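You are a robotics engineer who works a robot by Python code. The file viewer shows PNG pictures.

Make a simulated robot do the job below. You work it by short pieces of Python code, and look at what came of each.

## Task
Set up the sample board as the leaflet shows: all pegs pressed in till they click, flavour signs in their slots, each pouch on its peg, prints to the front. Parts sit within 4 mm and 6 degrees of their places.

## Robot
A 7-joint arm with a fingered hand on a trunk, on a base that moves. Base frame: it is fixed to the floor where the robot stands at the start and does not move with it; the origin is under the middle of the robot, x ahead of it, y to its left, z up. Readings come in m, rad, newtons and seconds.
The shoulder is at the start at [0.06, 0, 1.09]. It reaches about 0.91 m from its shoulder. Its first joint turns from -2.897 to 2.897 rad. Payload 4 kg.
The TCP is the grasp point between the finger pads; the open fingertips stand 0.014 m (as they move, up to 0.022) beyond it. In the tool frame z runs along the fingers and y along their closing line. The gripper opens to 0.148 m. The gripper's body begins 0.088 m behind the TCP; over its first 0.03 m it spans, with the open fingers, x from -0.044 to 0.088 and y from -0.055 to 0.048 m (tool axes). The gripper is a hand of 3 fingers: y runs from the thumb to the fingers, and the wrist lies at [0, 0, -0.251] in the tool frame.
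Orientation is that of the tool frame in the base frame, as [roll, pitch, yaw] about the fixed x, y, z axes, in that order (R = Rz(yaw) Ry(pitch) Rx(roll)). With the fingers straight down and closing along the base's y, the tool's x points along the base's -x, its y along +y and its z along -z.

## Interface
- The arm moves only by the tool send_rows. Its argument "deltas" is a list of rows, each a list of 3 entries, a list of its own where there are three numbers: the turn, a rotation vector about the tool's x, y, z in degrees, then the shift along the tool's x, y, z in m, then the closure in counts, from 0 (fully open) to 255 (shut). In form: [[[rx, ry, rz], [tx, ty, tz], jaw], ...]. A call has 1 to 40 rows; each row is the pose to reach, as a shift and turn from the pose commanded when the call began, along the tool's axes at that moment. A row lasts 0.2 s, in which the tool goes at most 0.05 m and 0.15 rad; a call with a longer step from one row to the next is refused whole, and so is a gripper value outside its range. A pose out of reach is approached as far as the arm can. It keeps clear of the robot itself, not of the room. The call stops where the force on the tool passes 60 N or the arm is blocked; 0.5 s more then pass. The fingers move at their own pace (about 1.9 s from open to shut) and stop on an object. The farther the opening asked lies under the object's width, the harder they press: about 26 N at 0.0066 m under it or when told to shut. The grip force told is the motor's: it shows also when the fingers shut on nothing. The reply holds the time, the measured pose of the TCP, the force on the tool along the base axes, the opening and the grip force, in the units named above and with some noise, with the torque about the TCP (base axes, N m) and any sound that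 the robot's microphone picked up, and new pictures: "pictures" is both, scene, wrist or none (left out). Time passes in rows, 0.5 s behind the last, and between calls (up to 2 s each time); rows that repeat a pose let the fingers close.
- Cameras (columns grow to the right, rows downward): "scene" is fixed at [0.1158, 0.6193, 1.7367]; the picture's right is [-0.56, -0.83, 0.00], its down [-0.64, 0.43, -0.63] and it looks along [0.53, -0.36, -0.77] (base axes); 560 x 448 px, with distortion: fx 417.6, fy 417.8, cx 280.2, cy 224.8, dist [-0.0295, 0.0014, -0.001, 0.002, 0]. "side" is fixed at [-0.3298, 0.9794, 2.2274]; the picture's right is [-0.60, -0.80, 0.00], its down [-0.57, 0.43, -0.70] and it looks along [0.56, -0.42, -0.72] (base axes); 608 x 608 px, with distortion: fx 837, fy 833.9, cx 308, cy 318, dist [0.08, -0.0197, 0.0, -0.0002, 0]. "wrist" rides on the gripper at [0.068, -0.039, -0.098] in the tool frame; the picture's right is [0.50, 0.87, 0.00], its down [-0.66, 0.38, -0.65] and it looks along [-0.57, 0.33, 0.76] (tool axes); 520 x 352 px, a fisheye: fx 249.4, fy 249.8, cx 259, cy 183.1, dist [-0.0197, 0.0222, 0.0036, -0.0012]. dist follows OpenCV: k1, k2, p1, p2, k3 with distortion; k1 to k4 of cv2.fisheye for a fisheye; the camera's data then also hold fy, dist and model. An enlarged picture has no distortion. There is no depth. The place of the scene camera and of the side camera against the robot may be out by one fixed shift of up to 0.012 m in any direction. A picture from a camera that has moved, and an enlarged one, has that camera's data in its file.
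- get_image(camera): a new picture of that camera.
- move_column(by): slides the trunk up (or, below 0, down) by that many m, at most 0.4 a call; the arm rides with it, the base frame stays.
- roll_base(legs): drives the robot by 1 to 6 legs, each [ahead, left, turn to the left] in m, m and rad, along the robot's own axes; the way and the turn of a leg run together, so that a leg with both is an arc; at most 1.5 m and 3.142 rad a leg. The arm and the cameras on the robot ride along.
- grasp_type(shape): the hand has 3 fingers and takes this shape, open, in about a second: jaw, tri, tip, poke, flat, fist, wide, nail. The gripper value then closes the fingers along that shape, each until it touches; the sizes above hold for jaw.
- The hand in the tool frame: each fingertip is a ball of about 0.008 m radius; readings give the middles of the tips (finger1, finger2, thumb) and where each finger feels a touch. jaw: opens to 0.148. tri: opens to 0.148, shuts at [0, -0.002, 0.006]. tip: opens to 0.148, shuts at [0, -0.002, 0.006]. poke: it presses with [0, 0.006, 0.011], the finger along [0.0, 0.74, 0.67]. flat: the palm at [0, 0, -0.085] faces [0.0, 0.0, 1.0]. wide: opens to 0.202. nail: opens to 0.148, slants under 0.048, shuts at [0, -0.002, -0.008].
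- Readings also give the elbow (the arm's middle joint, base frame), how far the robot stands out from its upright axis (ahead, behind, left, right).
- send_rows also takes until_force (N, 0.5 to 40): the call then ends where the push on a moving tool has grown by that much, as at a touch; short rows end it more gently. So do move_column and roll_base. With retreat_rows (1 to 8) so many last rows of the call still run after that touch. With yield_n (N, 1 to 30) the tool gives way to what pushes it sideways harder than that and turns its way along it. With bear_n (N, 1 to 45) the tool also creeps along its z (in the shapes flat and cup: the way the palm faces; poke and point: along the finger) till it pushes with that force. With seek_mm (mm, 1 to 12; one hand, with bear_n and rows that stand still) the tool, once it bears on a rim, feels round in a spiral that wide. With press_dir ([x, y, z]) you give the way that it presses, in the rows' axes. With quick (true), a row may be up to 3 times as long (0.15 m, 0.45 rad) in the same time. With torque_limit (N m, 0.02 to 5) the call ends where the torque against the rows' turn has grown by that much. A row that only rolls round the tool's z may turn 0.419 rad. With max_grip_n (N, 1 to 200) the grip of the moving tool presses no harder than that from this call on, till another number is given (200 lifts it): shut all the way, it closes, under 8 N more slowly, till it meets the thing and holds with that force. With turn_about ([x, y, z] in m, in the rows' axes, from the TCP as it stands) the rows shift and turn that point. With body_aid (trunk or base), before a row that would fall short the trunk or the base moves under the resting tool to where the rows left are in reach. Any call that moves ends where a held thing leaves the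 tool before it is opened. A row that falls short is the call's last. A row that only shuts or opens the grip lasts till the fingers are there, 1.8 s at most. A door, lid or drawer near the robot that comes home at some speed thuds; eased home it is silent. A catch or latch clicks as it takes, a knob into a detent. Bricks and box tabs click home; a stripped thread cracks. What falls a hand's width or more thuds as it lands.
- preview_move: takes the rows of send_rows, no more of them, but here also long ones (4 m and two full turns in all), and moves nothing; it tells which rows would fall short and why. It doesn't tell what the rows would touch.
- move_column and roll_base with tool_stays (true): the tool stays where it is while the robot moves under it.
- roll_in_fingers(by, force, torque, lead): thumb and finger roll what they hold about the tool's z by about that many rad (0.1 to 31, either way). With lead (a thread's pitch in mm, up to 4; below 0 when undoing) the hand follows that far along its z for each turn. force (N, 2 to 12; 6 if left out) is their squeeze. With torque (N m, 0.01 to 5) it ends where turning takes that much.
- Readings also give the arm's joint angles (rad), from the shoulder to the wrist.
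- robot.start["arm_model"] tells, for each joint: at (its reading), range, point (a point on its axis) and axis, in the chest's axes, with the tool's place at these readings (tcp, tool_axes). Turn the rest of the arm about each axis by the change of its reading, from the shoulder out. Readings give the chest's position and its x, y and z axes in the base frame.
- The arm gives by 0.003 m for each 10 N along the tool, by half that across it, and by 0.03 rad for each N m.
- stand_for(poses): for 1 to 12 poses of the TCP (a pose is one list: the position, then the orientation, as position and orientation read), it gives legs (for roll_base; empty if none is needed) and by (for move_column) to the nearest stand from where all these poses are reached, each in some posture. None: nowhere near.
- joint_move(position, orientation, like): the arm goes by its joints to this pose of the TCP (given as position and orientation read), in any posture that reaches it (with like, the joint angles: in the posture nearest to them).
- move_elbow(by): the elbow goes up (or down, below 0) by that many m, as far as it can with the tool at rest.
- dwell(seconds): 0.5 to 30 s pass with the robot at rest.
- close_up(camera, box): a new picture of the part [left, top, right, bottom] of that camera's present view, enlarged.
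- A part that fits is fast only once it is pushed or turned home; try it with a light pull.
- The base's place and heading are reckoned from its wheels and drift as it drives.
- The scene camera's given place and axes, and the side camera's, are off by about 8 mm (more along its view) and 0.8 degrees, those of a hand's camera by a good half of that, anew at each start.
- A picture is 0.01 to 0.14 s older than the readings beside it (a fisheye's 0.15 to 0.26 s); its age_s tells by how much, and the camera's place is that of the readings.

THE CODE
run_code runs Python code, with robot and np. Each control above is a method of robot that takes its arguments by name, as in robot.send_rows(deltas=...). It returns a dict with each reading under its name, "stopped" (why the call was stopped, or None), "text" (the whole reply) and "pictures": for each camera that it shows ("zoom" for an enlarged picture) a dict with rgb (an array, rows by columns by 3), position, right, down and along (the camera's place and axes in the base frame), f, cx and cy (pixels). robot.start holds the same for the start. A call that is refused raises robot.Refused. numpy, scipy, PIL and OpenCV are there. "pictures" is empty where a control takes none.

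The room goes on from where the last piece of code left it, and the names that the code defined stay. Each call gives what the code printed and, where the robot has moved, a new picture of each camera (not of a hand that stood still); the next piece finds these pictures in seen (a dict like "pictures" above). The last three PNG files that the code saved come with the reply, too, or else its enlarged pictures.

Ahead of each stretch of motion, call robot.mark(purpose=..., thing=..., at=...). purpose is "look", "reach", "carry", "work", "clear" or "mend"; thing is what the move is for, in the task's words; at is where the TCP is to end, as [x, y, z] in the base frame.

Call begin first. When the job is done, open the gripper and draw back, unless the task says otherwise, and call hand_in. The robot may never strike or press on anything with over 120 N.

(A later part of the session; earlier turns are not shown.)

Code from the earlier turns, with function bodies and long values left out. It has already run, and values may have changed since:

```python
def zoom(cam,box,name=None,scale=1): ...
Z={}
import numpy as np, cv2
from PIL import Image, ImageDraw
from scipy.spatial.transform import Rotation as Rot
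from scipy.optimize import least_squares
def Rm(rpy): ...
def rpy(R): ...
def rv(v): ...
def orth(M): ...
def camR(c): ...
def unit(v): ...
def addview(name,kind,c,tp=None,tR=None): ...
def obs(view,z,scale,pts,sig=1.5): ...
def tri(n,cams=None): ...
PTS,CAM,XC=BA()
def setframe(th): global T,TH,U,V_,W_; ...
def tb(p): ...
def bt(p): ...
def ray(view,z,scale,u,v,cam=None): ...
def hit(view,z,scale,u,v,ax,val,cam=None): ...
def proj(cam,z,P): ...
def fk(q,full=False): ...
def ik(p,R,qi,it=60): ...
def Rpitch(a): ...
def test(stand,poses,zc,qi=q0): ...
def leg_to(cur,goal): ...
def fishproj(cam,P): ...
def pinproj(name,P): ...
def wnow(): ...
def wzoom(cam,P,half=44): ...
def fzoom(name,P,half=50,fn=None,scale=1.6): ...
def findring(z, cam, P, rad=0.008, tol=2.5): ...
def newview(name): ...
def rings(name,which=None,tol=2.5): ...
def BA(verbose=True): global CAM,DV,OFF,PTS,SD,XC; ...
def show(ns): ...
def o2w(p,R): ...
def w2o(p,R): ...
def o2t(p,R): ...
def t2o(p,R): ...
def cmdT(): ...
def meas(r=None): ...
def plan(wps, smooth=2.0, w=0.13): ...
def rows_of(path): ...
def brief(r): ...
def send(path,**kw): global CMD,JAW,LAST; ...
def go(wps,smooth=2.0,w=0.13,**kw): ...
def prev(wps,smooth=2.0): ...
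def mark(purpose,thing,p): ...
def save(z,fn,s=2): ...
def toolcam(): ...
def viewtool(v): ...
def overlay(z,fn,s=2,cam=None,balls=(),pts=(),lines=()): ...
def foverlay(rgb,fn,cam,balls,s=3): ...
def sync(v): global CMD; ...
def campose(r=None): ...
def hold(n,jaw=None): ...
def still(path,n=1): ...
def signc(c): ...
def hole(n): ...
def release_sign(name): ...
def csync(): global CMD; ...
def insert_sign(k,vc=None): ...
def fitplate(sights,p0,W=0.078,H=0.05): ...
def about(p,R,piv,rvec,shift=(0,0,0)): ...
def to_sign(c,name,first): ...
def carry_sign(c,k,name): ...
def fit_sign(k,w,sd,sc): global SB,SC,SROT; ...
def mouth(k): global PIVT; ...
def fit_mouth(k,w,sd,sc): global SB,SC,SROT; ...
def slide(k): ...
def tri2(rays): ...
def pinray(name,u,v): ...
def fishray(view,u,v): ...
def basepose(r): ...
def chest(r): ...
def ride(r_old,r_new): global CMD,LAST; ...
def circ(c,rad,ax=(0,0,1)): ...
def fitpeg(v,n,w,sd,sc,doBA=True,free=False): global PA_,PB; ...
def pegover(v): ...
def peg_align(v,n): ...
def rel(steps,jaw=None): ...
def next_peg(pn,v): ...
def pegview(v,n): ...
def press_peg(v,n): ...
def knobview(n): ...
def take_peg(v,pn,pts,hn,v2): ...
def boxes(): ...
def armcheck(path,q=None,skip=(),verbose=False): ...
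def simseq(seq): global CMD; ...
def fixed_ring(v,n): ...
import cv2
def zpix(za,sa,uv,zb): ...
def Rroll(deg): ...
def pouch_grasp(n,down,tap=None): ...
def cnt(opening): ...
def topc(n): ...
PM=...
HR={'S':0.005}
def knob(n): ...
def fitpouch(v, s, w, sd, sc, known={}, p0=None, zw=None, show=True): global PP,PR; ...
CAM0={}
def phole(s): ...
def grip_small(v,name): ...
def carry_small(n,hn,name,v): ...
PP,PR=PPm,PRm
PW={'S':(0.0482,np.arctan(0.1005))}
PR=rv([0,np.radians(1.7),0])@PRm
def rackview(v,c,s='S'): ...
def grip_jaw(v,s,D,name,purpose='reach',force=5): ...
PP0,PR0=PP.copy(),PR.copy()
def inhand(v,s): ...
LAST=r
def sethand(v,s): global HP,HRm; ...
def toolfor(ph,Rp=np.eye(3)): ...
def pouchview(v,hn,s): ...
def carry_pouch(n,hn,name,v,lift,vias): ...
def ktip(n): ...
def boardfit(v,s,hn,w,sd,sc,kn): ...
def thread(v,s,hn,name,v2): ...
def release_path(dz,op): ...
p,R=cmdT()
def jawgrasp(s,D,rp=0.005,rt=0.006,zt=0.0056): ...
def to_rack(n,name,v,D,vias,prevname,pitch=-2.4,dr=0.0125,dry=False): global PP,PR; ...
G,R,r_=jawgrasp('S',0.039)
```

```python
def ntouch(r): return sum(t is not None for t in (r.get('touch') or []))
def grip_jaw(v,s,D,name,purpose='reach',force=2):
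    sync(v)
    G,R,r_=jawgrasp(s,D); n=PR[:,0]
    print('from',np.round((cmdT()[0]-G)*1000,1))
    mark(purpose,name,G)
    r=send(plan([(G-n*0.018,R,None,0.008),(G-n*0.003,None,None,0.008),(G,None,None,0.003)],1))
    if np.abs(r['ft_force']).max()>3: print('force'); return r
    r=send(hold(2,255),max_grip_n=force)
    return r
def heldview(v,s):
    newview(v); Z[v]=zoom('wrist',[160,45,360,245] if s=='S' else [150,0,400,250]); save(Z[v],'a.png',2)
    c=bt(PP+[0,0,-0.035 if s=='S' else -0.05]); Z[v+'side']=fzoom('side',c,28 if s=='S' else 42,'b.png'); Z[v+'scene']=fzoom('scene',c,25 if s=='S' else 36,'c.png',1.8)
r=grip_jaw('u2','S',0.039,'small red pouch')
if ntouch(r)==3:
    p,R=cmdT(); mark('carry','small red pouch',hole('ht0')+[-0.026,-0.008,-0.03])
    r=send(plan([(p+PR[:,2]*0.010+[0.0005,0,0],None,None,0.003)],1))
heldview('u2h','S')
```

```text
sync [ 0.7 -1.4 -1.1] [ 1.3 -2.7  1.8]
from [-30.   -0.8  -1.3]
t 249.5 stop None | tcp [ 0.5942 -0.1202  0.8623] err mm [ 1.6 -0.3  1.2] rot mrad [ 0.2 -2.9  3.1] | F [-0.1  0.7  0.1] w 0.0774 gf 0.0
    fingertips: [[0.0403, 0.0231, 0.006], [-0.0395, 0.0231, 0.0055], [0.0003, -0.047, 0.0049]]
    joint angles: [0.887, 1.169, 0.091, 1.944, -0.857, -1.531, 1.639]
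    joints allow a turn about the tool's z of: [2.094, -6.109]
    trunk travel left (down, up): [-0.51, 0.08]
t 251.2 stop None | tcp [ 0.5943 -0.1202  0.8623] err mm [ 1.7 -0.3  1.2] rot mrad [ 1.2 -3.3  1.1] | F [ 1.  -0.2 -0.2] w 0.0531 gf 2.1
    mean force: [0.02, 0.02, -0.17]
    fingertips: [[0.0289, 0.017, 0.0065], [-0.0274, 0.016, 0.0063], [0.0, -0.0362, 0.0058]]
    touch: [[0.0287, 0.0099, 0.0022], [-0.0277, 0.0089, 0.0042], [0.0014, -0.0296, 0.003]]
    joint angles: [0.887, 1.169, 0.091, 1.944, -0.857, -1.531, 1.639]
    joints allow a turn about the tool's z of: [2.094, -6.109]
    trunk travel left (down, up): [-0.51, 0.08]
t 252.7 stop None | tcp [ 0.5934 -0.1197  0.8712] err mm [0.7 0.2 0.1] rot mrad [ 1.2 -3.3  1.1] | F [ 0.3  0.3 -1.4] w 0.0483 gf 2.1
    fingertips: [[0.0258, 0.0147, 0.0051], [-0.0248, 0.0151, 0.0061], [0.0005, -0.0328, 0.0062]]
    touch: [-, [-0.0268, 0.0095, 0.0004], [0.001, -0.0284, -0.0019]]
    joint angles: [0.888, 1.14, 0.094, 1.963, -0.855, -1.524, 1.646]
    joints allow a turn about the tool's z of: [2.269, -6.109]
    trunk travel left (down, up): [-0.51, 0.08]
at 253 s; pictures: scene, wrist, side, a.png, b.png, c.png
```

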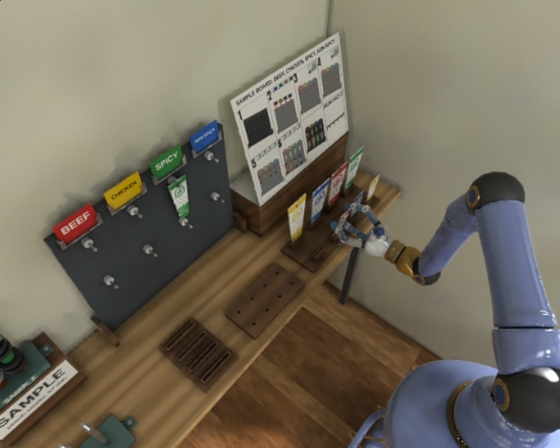

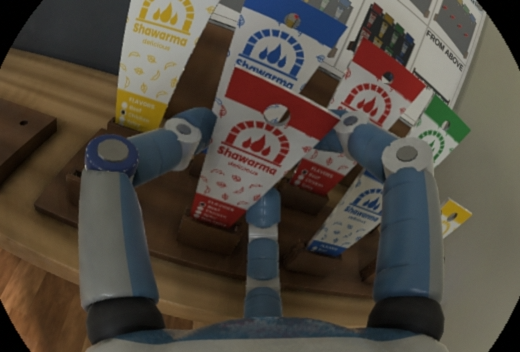

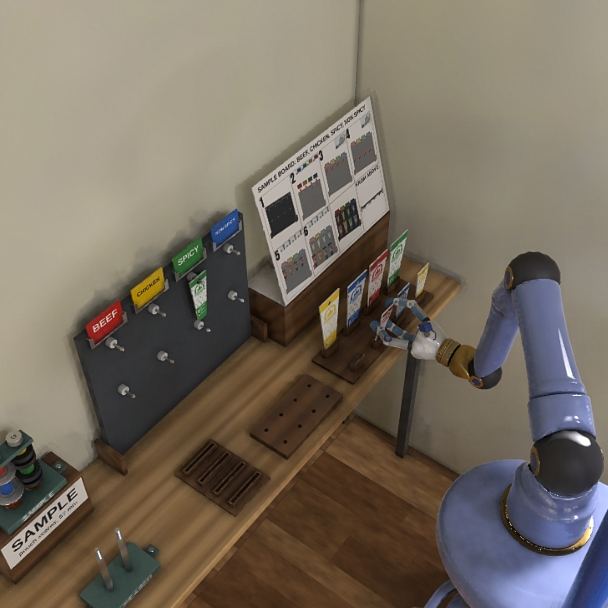

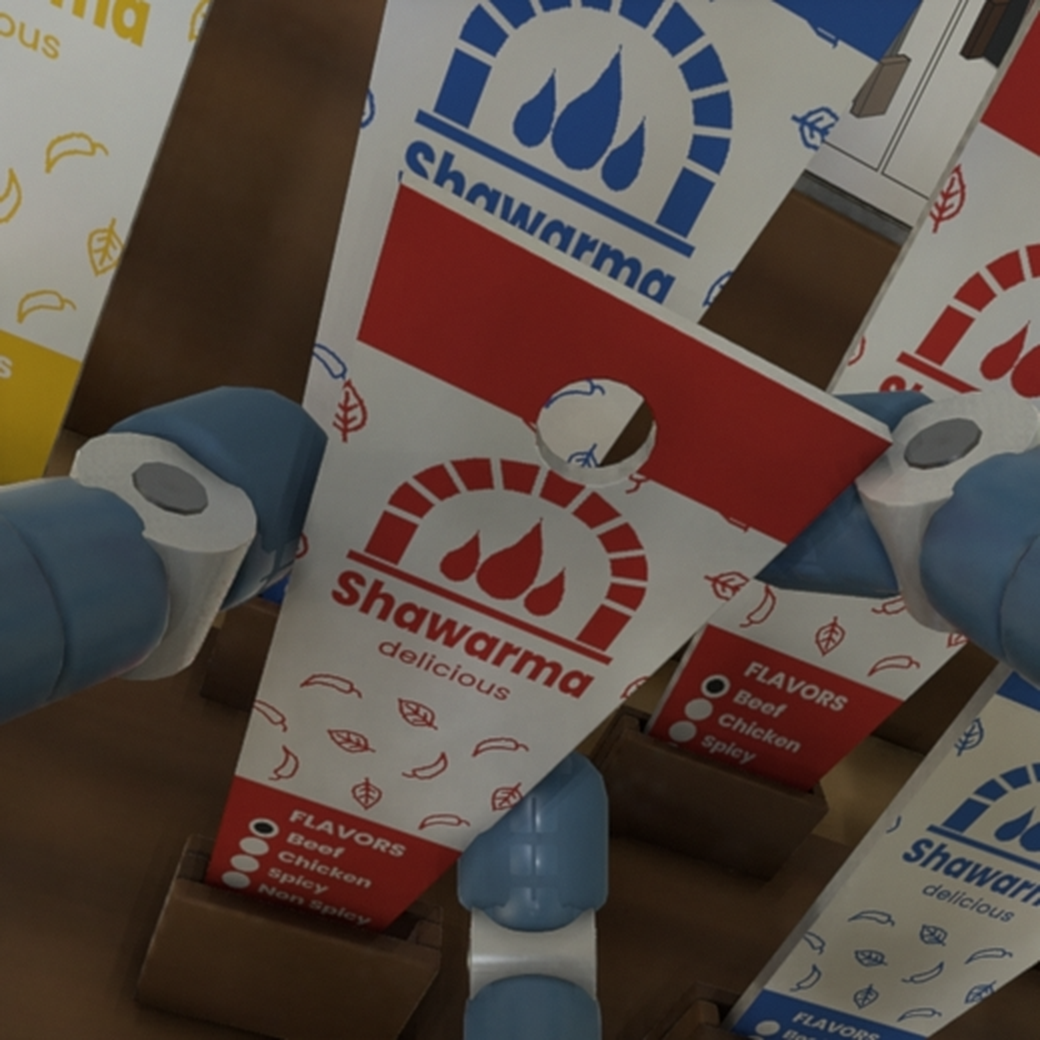

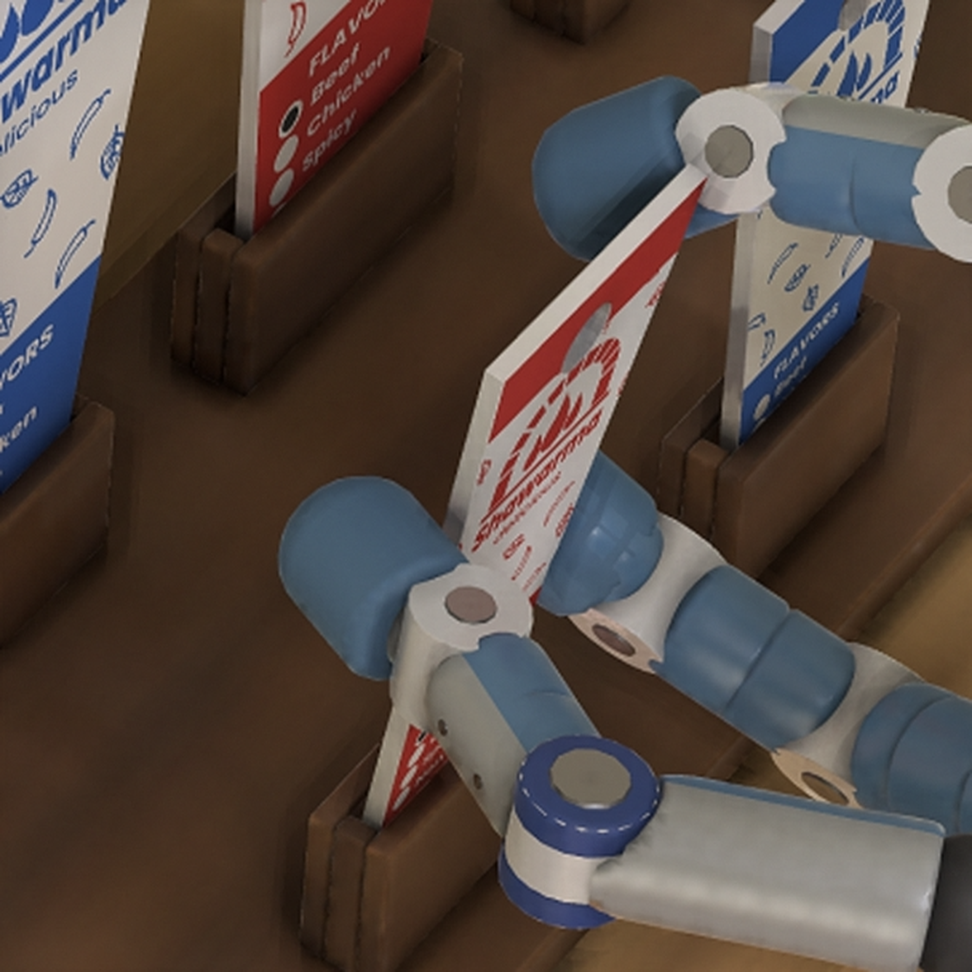

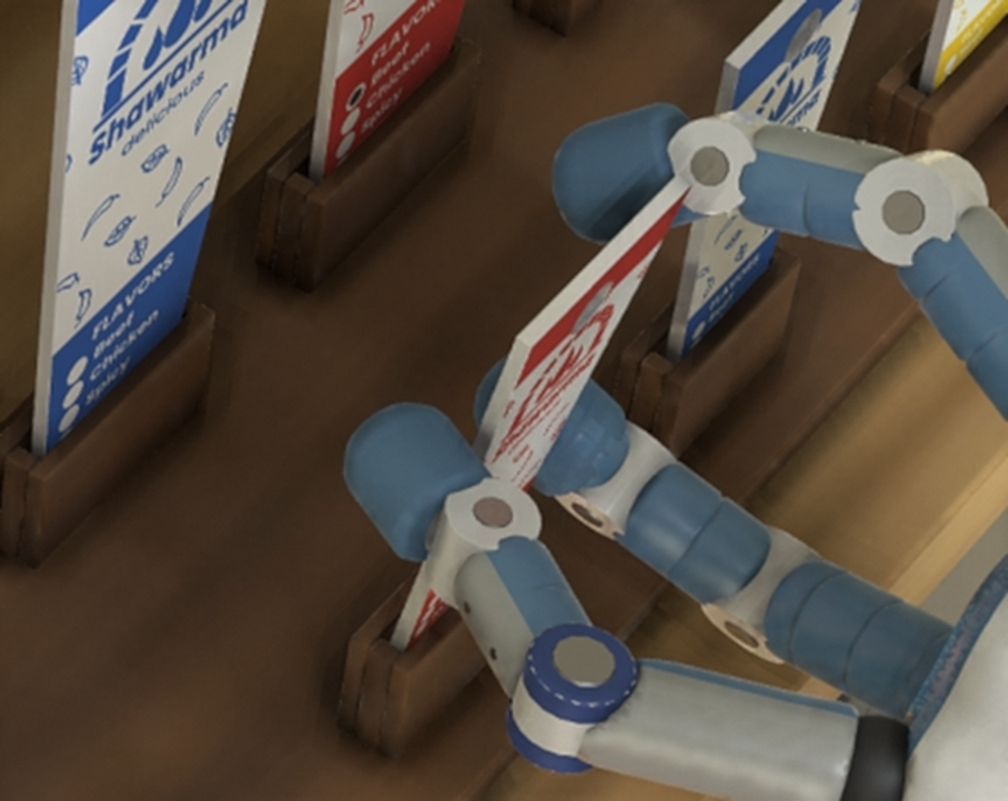

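```python
PPr,PRr=PP.copy(),PR.copy()
fitpouch('u2h','S',dict(TL=(401,183),TR=(892,443),aL=(357,339),aR=(786,543),bL=(233,775),h=(597,432)),
 dict(TL=(503,380),TR=(708,175),aL=(487,444),aR=(675,256),h=(587,340)),
 dict(TL=(533,347),TR=(690,188),aL=(515,392),aR=(655,248),h=(593,310)),p0=PP); inhand('u2h','S')
print(viewtool('u2h')[0],cmdT()[0], PP+PR@[0.0015,0,-0.111])
for k in ['u1i','v1','v1b']: print(k, viewtool(k)[0])
```

```text
res {'wTL': 1.3, 'wTR': 0.6, 'waL': 0.7, 'waR': 0.7, 'wbL': 1.5, 'wh': 0.5, 'sdTL': 1.9, 'sdTR': 2.2, 'sdaL': 1.8, 'sdaR': 1.4, 'sdh': 1.4, 'scTL': 1.1, 'scTR': 1.6, 'scaL': 1.7, 'scaR': 6.7, 'sch': 1.0}
top [ 0.5817 -0.1116  0.9133] +- [0.39 0.74 0.88] roll,pitch,yaw deg [ 2.78 -9.25  0.19] cam shift [-1.4 -0.3 -0.4  3.4  1.4  0.4]
hole middle in tool [ 29.  -10.   -6.6] normal in tool deg [ 6.58 -0.55]
mid-plane z at the tips (mm) [np.float64(-6.0), np.float64(-0.2), np.float64(-3.6)] tips z [5.1, 6.1, 6.2] top in tool [ 40.8 -10.7  -8. ] roll in tool -3.3
[ 0.5931 -0.1179  0.8723] [ 0.5926 -0.1199  0.8711] [ 0.601  -0.1062  0.8041]
u1i [ 0.5933 -0.0167  0.8735]
v1 [0.8037 0.1995 1.0684]
v1b [0.8313 0.199  1.0655]
at 253 s; pictures: a.png
```

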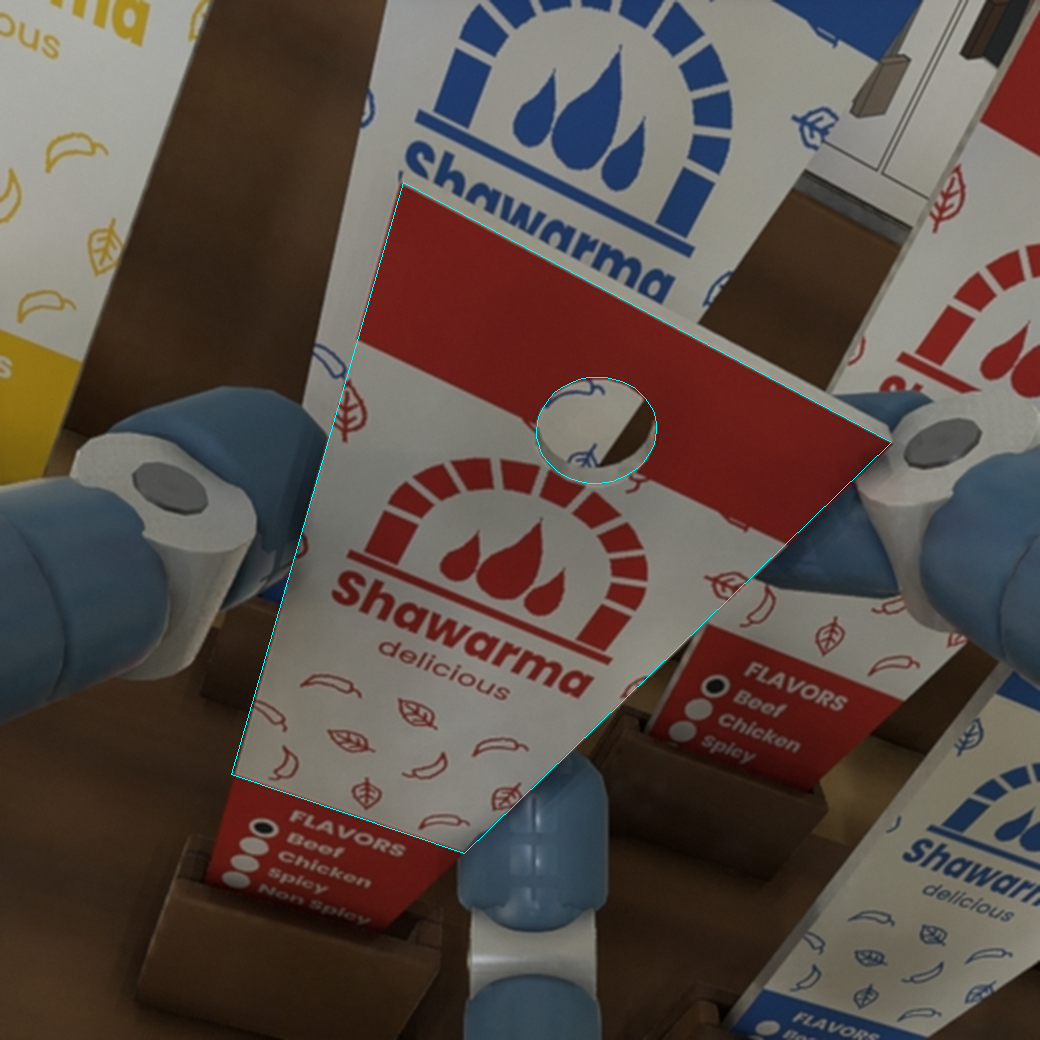

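```python
fitpouch('u1g','S',dict(TR=(907,220),aL=(326,142),bL=(205,694),h=(588,231)),dict(TL=(344,483),TR=(559,189),aL=(363,525),h=(461,380)),dict(TL=(404,419),TR=(581,190),h=(495,333)),p0=PP0,show=False); inhand('u1g','S')
p,R=viewtool('u1g'); print('green start z in tool',[round((R.T@(PP0+PR0@[0.0015,0,-d]-p))[2]*1000,1) for d in (0.015,0.041,0.07)])
PP,PR=PPr.copy(),PRr.copy(); sync('u2h')
G,R,r_=jawgrasp('S',0.039,zt=0.0072); p,Rc=cmdT()
mark('mend','small red pouch',G)
path=[(*t2o(p+(G-p)*f,R),j) for f,j in ((0.35,255),(0.7,255),(1,cnt(0.054)),(1,cnt(0.064)),(1,cnt(0.078)))]
r=send(path); heldview('u2i','S')
```

```text
res {'wTR': 1.5, 'waL': 1.0, 'wbL': 0.8, 'wh': 0.9, 'sdTL': 1.3, 'sdTR': 0.8, 'sdaL': 1.1, 'sdh': 0.3, 'scTL': 1.3, 'scTR': 0.7, 'sch': 0.3}
top [ 0.595  -0.0005  0.8998] +- [0.43 0.68 0.93] roll,pitch,yaw deg [-15.6   -2.71   0.71] cam shift [-1.4 -0.2 -0.7 -0.4  0.2  0.6]
hole middle in tool [ 29.3 -11.7   5.5] normal in tool deg [-0.27 -0.46]
mid-plane z at the tips (mm) [np.float64(5.7), np.float64(5.5), np.float64(5.2)] tips z [5.1, 6.1, 6.2] top in tool [ 41.1 -13.1   5.6] roll in tool -6.4
green start z in tool [np.float64(5.5), np.float64(5.5), np.float64(5.5)]
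sync [0.5 2.  1.2] [ 5.5 -5.2  2.4]
t 254.6 stop None | tcp [ 0.5922 -0.1205  0.8605] err mm [ 1.3 -0.6 -0.5] rot mrad [-5.7  3.7  2.3] | F [ 0.1 -0.1 -0.5] w 0.0774 gf 0.1
    mean force: [0.0, 0.23, 0.02]
    fingertips: [[0.0395, 0.0231, 0.0063], [-0.0398, 0.0233, 0.0056], [-0.0002, -0.0473, 0.0058]]
    joint angles: [0.89, 1.166, 0.087, 1.946, -0.862, -1.527, 1.637]
    joints allow a turn about the tool's z of: [2.269, -6.109]
    trunk travel left (down, up): [-0.51, 0.08]
at 255 s; pictures: scene, wrist, side, a.png, b.png, c.png
```

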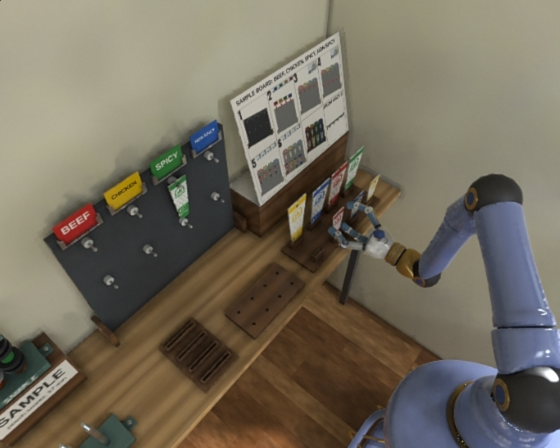

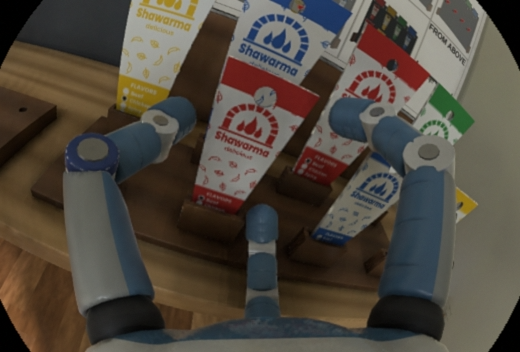

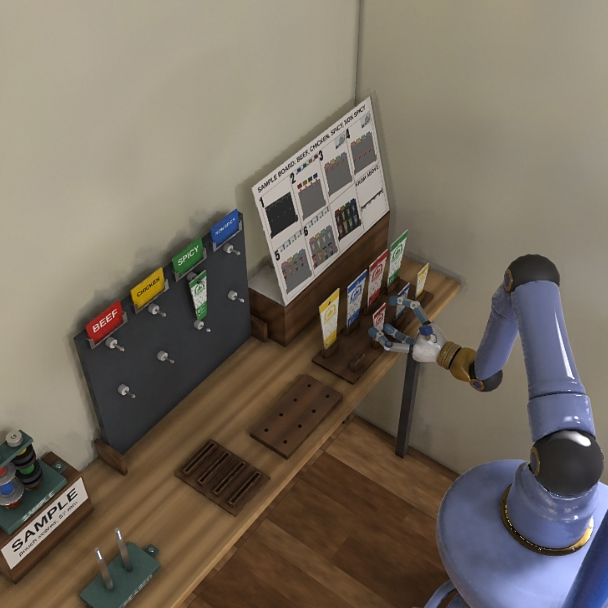

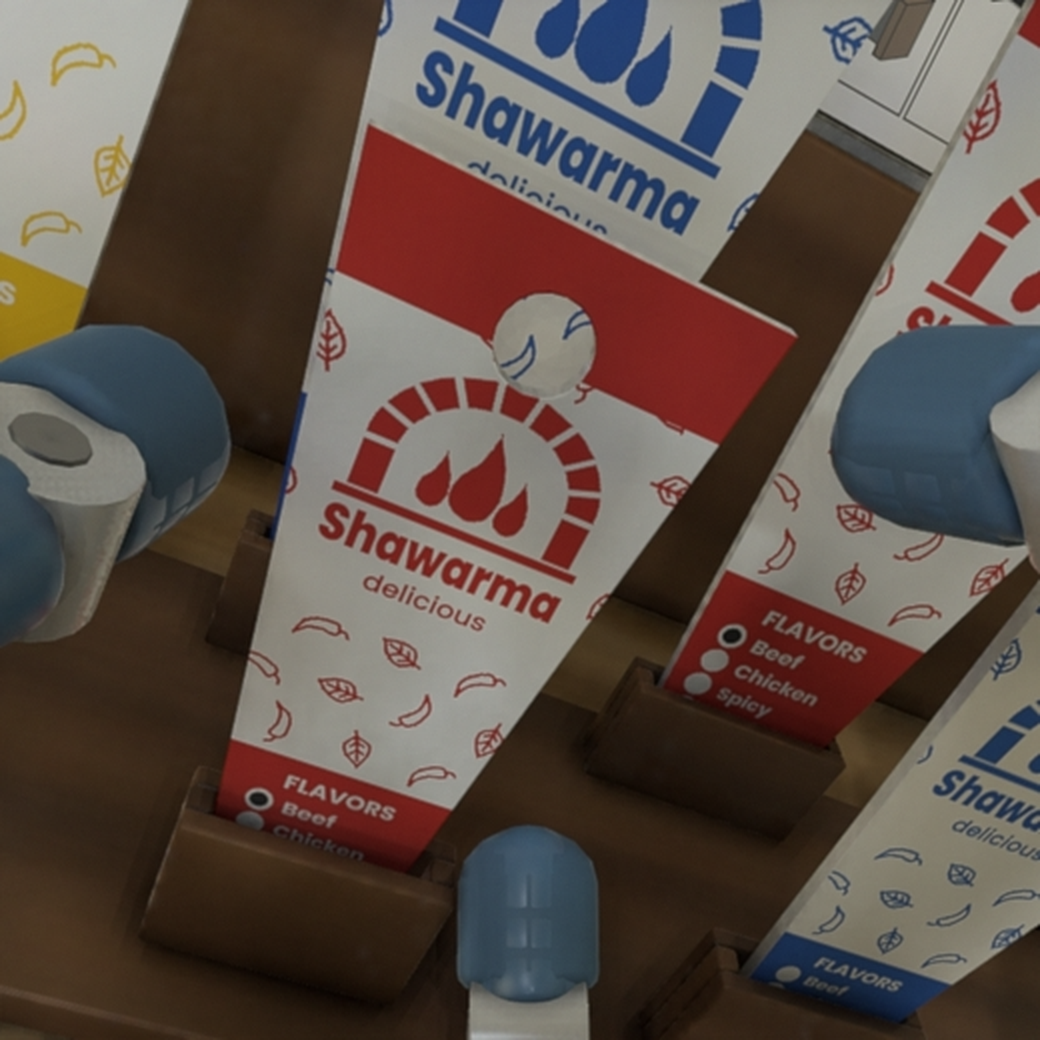

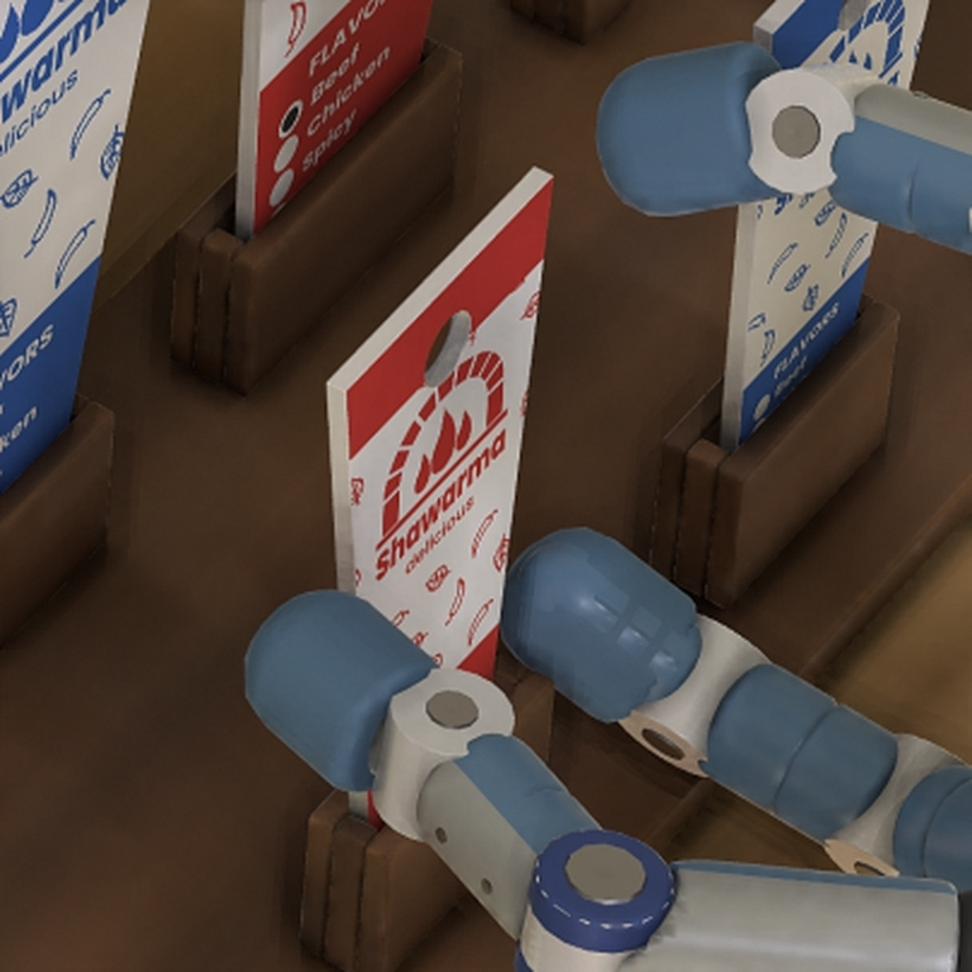

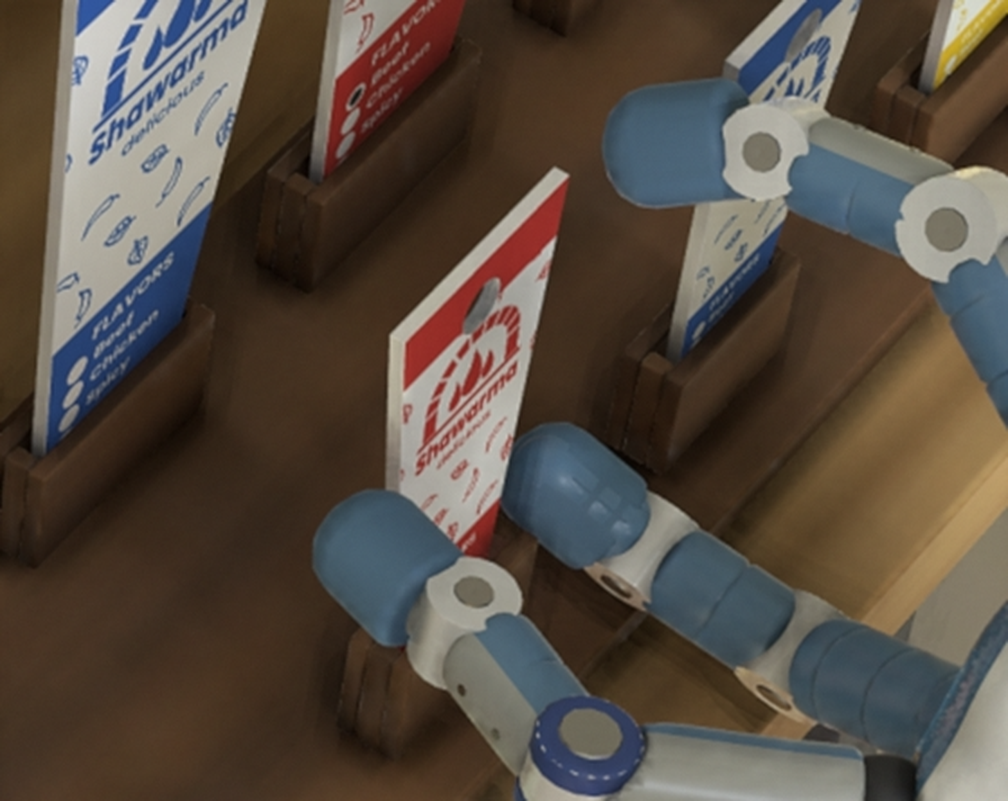

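```python
fitpouch('u2i','S',dict(TL=(368,125),TR=(797,337),aL=(336,270),aR=(718,444),bL=(231,738),bR=(453,810),h=(544,346)),
 dict(TL=(346,391),TR=(552,177),aL=(351,459),aR=(543,259),h=(449,348),bR=(499,627)),
 dict(TL=(404,341),TR=(569,176),aL=(402,391),aR=(556,235),h=(482,306),bR=(500,500)),p0=PP); inhand('u2i','S')
print(viewtool('u2i')[0],cmdT()[0], PP+PR@[0.0015,0,-0.111])
G,R,r_=jawgrasp('S',0.039,zt=0.0066); print(G,G-viewtool('u2i')[0])
```

```text
res {'wTL': 1.7, 'wTR': 1.3, 'waL': 0.8, 'waR': 0.4, 'wbL': 1.8, 'wbR': 0.8, 'wh': 0.6, 'sdTL': 0.4, 'sdTR': 0.7, 'sdaL': 1.7, 'sdaR': 0.2, 'sdh': 1.3, 'sdbR': 1.4, 'scTL': 1.0, 'scTR': 0.5, 'scaL': 1.2, 'scaR': 0.7, 'sch': 0.3, 'scbR': 1.8}
top [ 0.6033 -0.1098  0.901 ] +- [0.4  0.71 0.86] roll,pitch,yaw deg [ 0.09  1.96 -0.18] cam shift [-0.6  0.5 -1.1  2.8  2.4 -0. ]
hole middle in tool [ 26.3 -13.6  14.9] normal in tool deg [-4.04  0.67]
mid-plane z at the tips (mm) [np.float64(15.4), np.float64(9.8), np.float64(13.4)] tips z [6.3, 5.6, 5.8] top in tool [ 38.1 -14.7  15.7] roll in tool -5.4
[ 0.5906 -0.1208  0.8611] [ 0.591  -0.1199  0.861 ] [ 0.601  -0.1096  0.79  ]
[ 0.5969 -0.1176  0.8622] [0.0063 0.0033 0.0011]
at 255 s; pictures: a.png
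```

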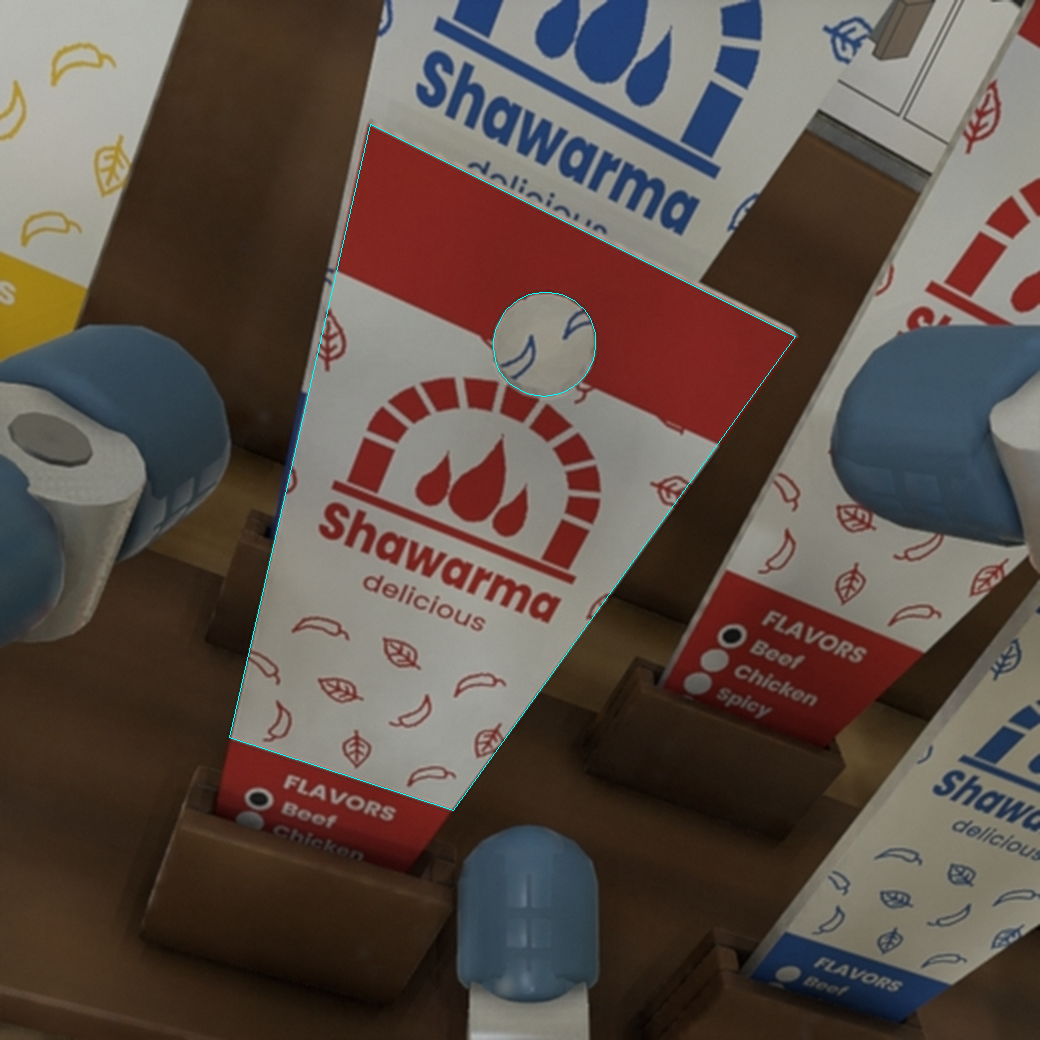

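```python
import time
from scipy import ndimage as ndi
POSES={'u2i':(PP.copy(),PR.copy())}
def ink(rgb):
    a=rgb.astype(np.float32); mx=a.max(2); mn=a.min(2); return 1-(mn+2)/(mx+2)
def sample(img,uv): return ndi.map_coordinates(img,[uv[:,1],uv[:,0]],order=1,mode='nearest')
# reference print from the unoccluded wrist view of the red pouch
gy,gz=np.meshgrid(np.arange(-0.024,0.02401,0.0003),np.arange(-0.088,0,0.0003))
GP=np.stack([0*gy.ravel(),gy.ravel(),gz.ravel()],1)
Xw=(PP+GP@PR.T)@T.T
print(np.abs(Xw[0]-bt(PP+PR@GP[0])).max())
TEX=sample(ink(Z['u2i']['rgb']),proj(CAM['u2i'],Z['u2i'],Xw)).reshape(gy.shape)
INS=(np.abs(gy)<0.0241+gz*0.1005-0.0008)&(gz<-0.0008)&(np.hypot(gy,gz+0.0119)>0.0065)&(gz>-0.0795)
Image.fromarray(np.uint8(np.clip(TEX[::-1,::-1]*(0.4+0.6*INS[::-1,::-1]),0,1)*255)).resize((480,880)).save('a.png')
SC={'S':1.0,'L':1.5}
def blurtex(s):
    w=ndi.gaussian_filter(INS.astype(float),s); return ndi.gaussian_filter(TEX*INS,s)/np.maximum(w,1e-6),w
def autofit(v,s,P0,R0,cams=('w','side','scene'),known={},levels=(2.0,1.0,0.5,0.25),tex=None,show=True):
    global PP,PR
    c0=CAM0.setdefault(v,CAM[v]); CAM[v]=c0; tp=bt(viewtool(v)[0])
    def cam(x): Q=rv(x[9:12]); return (tp+Q@(c0[0]-tp)+x[6:9],Q@c0[1])
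    x=np.zeros(12); zs={'w':Z[v],'side':Z.get(v+'side'),'scene':Z.get(v+'scene')}
    tx,ins,G,pitch=TEXS[s]
    for lv in levels:
        sg=lv/1000/pitch; w=ndi.gaussian_filter(ins.astype(float),sg); tb_=ndi.gaussian_filter(tx*ins,sg)/np.maximum(w,1e-6)
        st=max(1,int(sg*0.9)); m=np.zeros_like(ins); m[::st,::st]=True; m&=ins
        X=G[m.ravel()]; ref=tb_[m]; data=[]
        P=P0+x[:3]; Rp=rv(x[3:6])@R0
        for c in cams:
            z=zs[c]; cc=cam(x) if c=='w' else CAM[c]
            uv=proj(cc,z,(P+G@Rp.T)@T.T); H,W=z['rgb'].shape[:2]
            a=z['rgb'].astype(np.float32); I=ink(z['rgb'])
            mk=np.zeros((H,W),np.uint8); out=proj(cc,z,(P+OUTL[s]@Rp.T)@T.T); cv2.fillPoly(mk,[np.int32(out)],1)
            hs=cv2.cvtColor(z['rgb'],cv2.COLOR_RGB2HSV); fing=(hs[...,0]>96)&(hs[...,0]<108)&(I>0.25)&(I<0.68)
            fing=ndi.binary_dilation(ndi.binary_opening(fing,iterations=3),iterations=3); ok=(mk>0)&~fing
            px=np.linalg.norm(out[0]-out[1])/np.linalg.norm(OUTL[s][0]-OUTL[s][1]); py=np.linalg.norm(out[1]-out[2])/np.linalg.norm(OUTL[s][1]-OUTL[s][2]); sp=np.sqrt(px*py)*lv/1000*(1 if c=='w' else 0.8)
            wv=ndi.gaussian_filter(ok.astype(np.float32),sp); Ib=ndi.gaussian_filter(I*ok,sp)/np.maximum(wv,1e-3)
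            u0=proj(cc,z,(P+X@Rp.T)@T.T); good=(u0[:,0]>2)&(u0[:,0]<W-3)&(u0[:,1]>2)&(u0[:,1]<H-3)&(sample(wv,u0)>0.6)
            if good.sum()<30: continue
            o=sample(Ib,u0[good]); g=np.clip(np.percentile(o,92)/np.percentile(ref[good],92),0.7,1.3)
            data.append((c,z,Ib/g,X[good],ref[good],(1.5 if c=='w' else 1)*np.sqrt(400/good.sum())/0.08))
        def f(x):
            P=P0+x[:3]; Rp=rv(x[3:6])@R0; cw=cam(x); out=[]
            for c,z,Ib,Xg,rf,wt in data:
                e=sample(Ib,proj(cw if c=='w' else CAM[c],z,(P+Xg@Rp.T)@T.T))-rf; out.append(wt*e/np.sqrt(1+(e/0.25)**2))
            for k,(Q,a) in known.items():
                o,dd=ray(None,*a,cam=cw); q=Q-tb(o); dd=tb(dd); out.append((q-dd*(q@dd))*1000/0.2)
            return np.concatenate(out+[x[6:9]/0.0015,x[9:12]/0.002])
        def J(x):
            h=np.array([2e-5]*3+[4e-4]*3+[2e-5]*3+[1e-4]*3)*max(1,lv*3)
            return np.stack([(f(x+np.eye(12)[i]*h[i])-f(x-np.eye(12)[i]*h[i]))/(2*h[i]) for i in range(12)],1)
        r=least_squares(f,x,jac=J,x_scale=np.array([1e-3]*3+[1e-2]*3+[1e-3]*6),max_nfev=15); x=r.x
    PP=P0+x[:3]; PR=rv(x[3:6])@R0; CAM[v]=cam(x); p,R=viewtool(v)
    cc=[round(float(np.corrcoef(sample(Ib,proj(CAM[v] if c=='w' else CAM[c],z,(PP+Xg@PR.T)@T.T)),rf)[0,1]),2) for c,z,Ib,Xg,rf,wt in data]
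    print('match',cc,'top',PP,'roll,pitch,yaw',np.round(np.degrees(Rot.from_matrix(PR).as_rotvec()),2),'cam shift',np.round(x[6:]*1000,1))
    POSES[v]=(PP.copy(),PR.copy())
    if show:
        M=PM[s]; L=[[bt(PP+PR@M[k]) for k in ('bL','TL','TR','bR','bL')],circ(PP+PR@M['h'],HR[s],PR[:,0])]
        overlay(Z[v],'a.png',2,CAM[v],lines=L)
        if 'side' in cams: overlay(Z[v+'side'],'b.png',1.6,CAM['side'],lines=L)
        if 'scene' in cams: overlay(Z[v+'scene'],'c.png',1.8,CAM['scene'],lines=L)
    return min(cc)
TEXS={'S':(TEX,INS,GP,0.0003)}
OUTL={'S':np.array([[0,.0241,0],[0,-.0241,0],[0,-.0157,-.083],[0,.0157,-.083]])}
def zs_(v,s='S'):
    p,R=viewtool(v); n=R.T@PR[:,0]; c=R.T@(PP+PR@[0.0015,0,0]-p); r=0.034 if s=='S' else 0.047
    return np.round([1000*(c[2]-((t[0]-c[0])*n[0]+(t[1]-c[1])*n[1])/n[2]) for t in r*np.array([[.866,.5],[-.866,.5],[0,-1]])],1)
t0=time.time()
P_,R_=POSES['u2i']
autofit('u2i','S',P_+[0.001,0.001,-0.001],rv([.02,.02,-.02])@R_,show=False); print(zs_('u2i'),time.time()-t0)
autofit('u2','S',topc('Sr')+[-0.0025,0,0.0007],rv([0,-0.04,0]),show=False); print(zs_('u2'))
autofit('v1','S',hole('ht2')+[-0.0505,0,0.012],np.eye(3),show=False); print(zs_('v1'),(phole('S')-hole('ht2'))*1000)
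autofit('v1b','S',hole('ht2')+[-0.0225,0,0.0095],np.eye(3),show=False); print(zs_('v1b'),(phole('S')-hole('ht2'))*1000)
autofit('u1g','S',PP0,PR0,show=False); print(zs_('u1g'))
autofit('u1h','S',PP0+PR0[:,2]*0.009,PR0,show=False); print(zs_('u1h'))
PP,PR=POSES['u2i']
```

```text
1.3877787807814457e-17
match [1.0, 0.94, 0.97] top [ 0.6037 -0.1106  0.9003] roll,pitch,yaw [-0.13  1.85 -0.03] cam shift [ 0.2 -0.3 -1.8 -0.8 -0.2  0.7]
[14.8 10.6 13.2] 5.044169664382935
match [1.0, 0.99, 0.96] top [ 0.5954 -0.1128  0.8993] roll,pitch,yaw [-0.08 -2.5  -0.06] cam shift [-0.6 -1.4 -3.5 -2.5 -0.1  1.1]
[35.9 35.8 36. ]
match [0.99, 0.99, 0.98] top [0.806  0.2074 1.1132] roll,pitch,yaw [ 0.21 -0.9  -0.11] cam shift [-1.2 -0.  -0.9  0.  -2.1  0.4]
[4.5 4.7 5.1] [-48.214    0.5136   1.3955]
match [0.99, 0.96, 0.96] top [0.8337 0.2069 1.1106] roll,pitch,yaw [ 0.36 -0.18  0.86] cam shift [-0.8  0.3 -0.8 -0.5 -2.3  0.5]
[4.5 4.7 5.1] [-20.6547   0.0189  -1.227 ]
match [0.99, 0.96, 0.94] top [0.5945 0.0005 0.9014] roll,pitch,yaw [-15.43  -2.5    0.46] cam shift [-2.7  0.7  0.9 -1.3 -0.   1.2]
[6.  5.5 5.6]
match [0.99, 0.97, 0.95] top [0.5946 0.0031 0.9095] roll,pitch,yaw [-16.84  -2.56  -1.14] cam shift [-1.   0.1 -0.3 -0.7 -1.3  0.7]
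[4.1 3.7 5.1]
at 255 s; pictures: a.png
```

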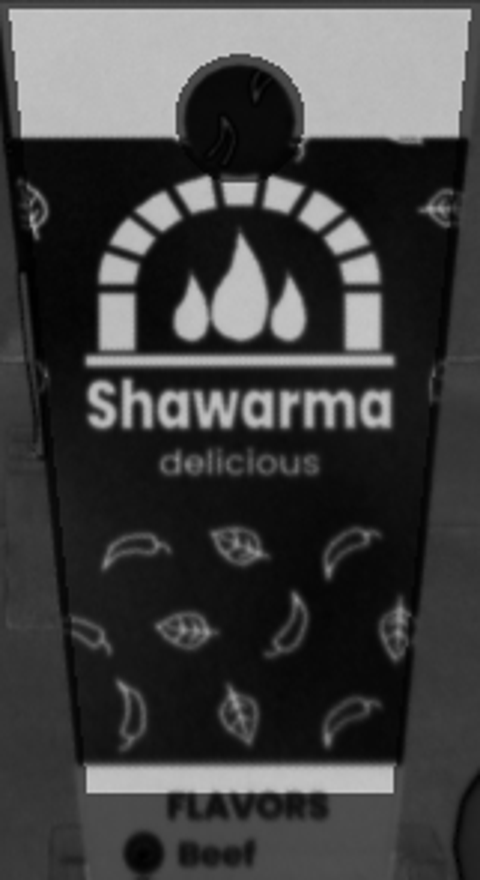

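```python
sync('u2i'); G,R,r_=jawgrasp('S',0.039,zt=0.0066); print((G-cmdT()[0])*1000)
mark('mend','small red pouch',G)
r=send(still(plan([(G,R,None,0.003)],1,w=0.03)))
heldview('u2j','S'); autofit('u2j','S',PP,PR); print(zs_('u2j'),(jawgrasp('S',0.039,zt=0.0066)[0]-viewtool('u2j')[0])*1000)
```

```text
sync [ 0.1 -1.9 -0.7] [-8.2  2.1  2.3]
[6.2946 3.2772 1.1337]
t 255.8 stop None | tcp [ 0.5977 -0.1186  0.861 ] err mm [ 0.3 -0.1 -0.5] rot mrad [-1.6  3.8 -4.6] | F [ 1.   0.6 -0.1] w 0.0775 gf 0.0
    fingertips: [[0.0395, 0.0231, 0.0063], [-0.0398, 0.0233, 0.0056], [-0.0002, -0.0473, 0.0058]]
    joint angles: [0.869, 1.11, 0.086, 1.979, -0.829, -1.442, 1.655]
    joints allow a turn about the tool's z of: [2.793, -6.109]
    trunk travel left (down, up): [-0.51, 0.08]
match [1.0, 0.95, 0.93] top [ 0.6034 -0.11    0.901 ] roll,pitch,yaw [-0.09  1.87  0.02] cam shift [-0.1  0.7 -0.4 -0.1 -3.9 -0. ]
[6.6 6.5 6.4] [-0.0733  0.5349  0.3687]
at 256 s; pictures: scene, wrist, side, a.png, b.png, c.png
```

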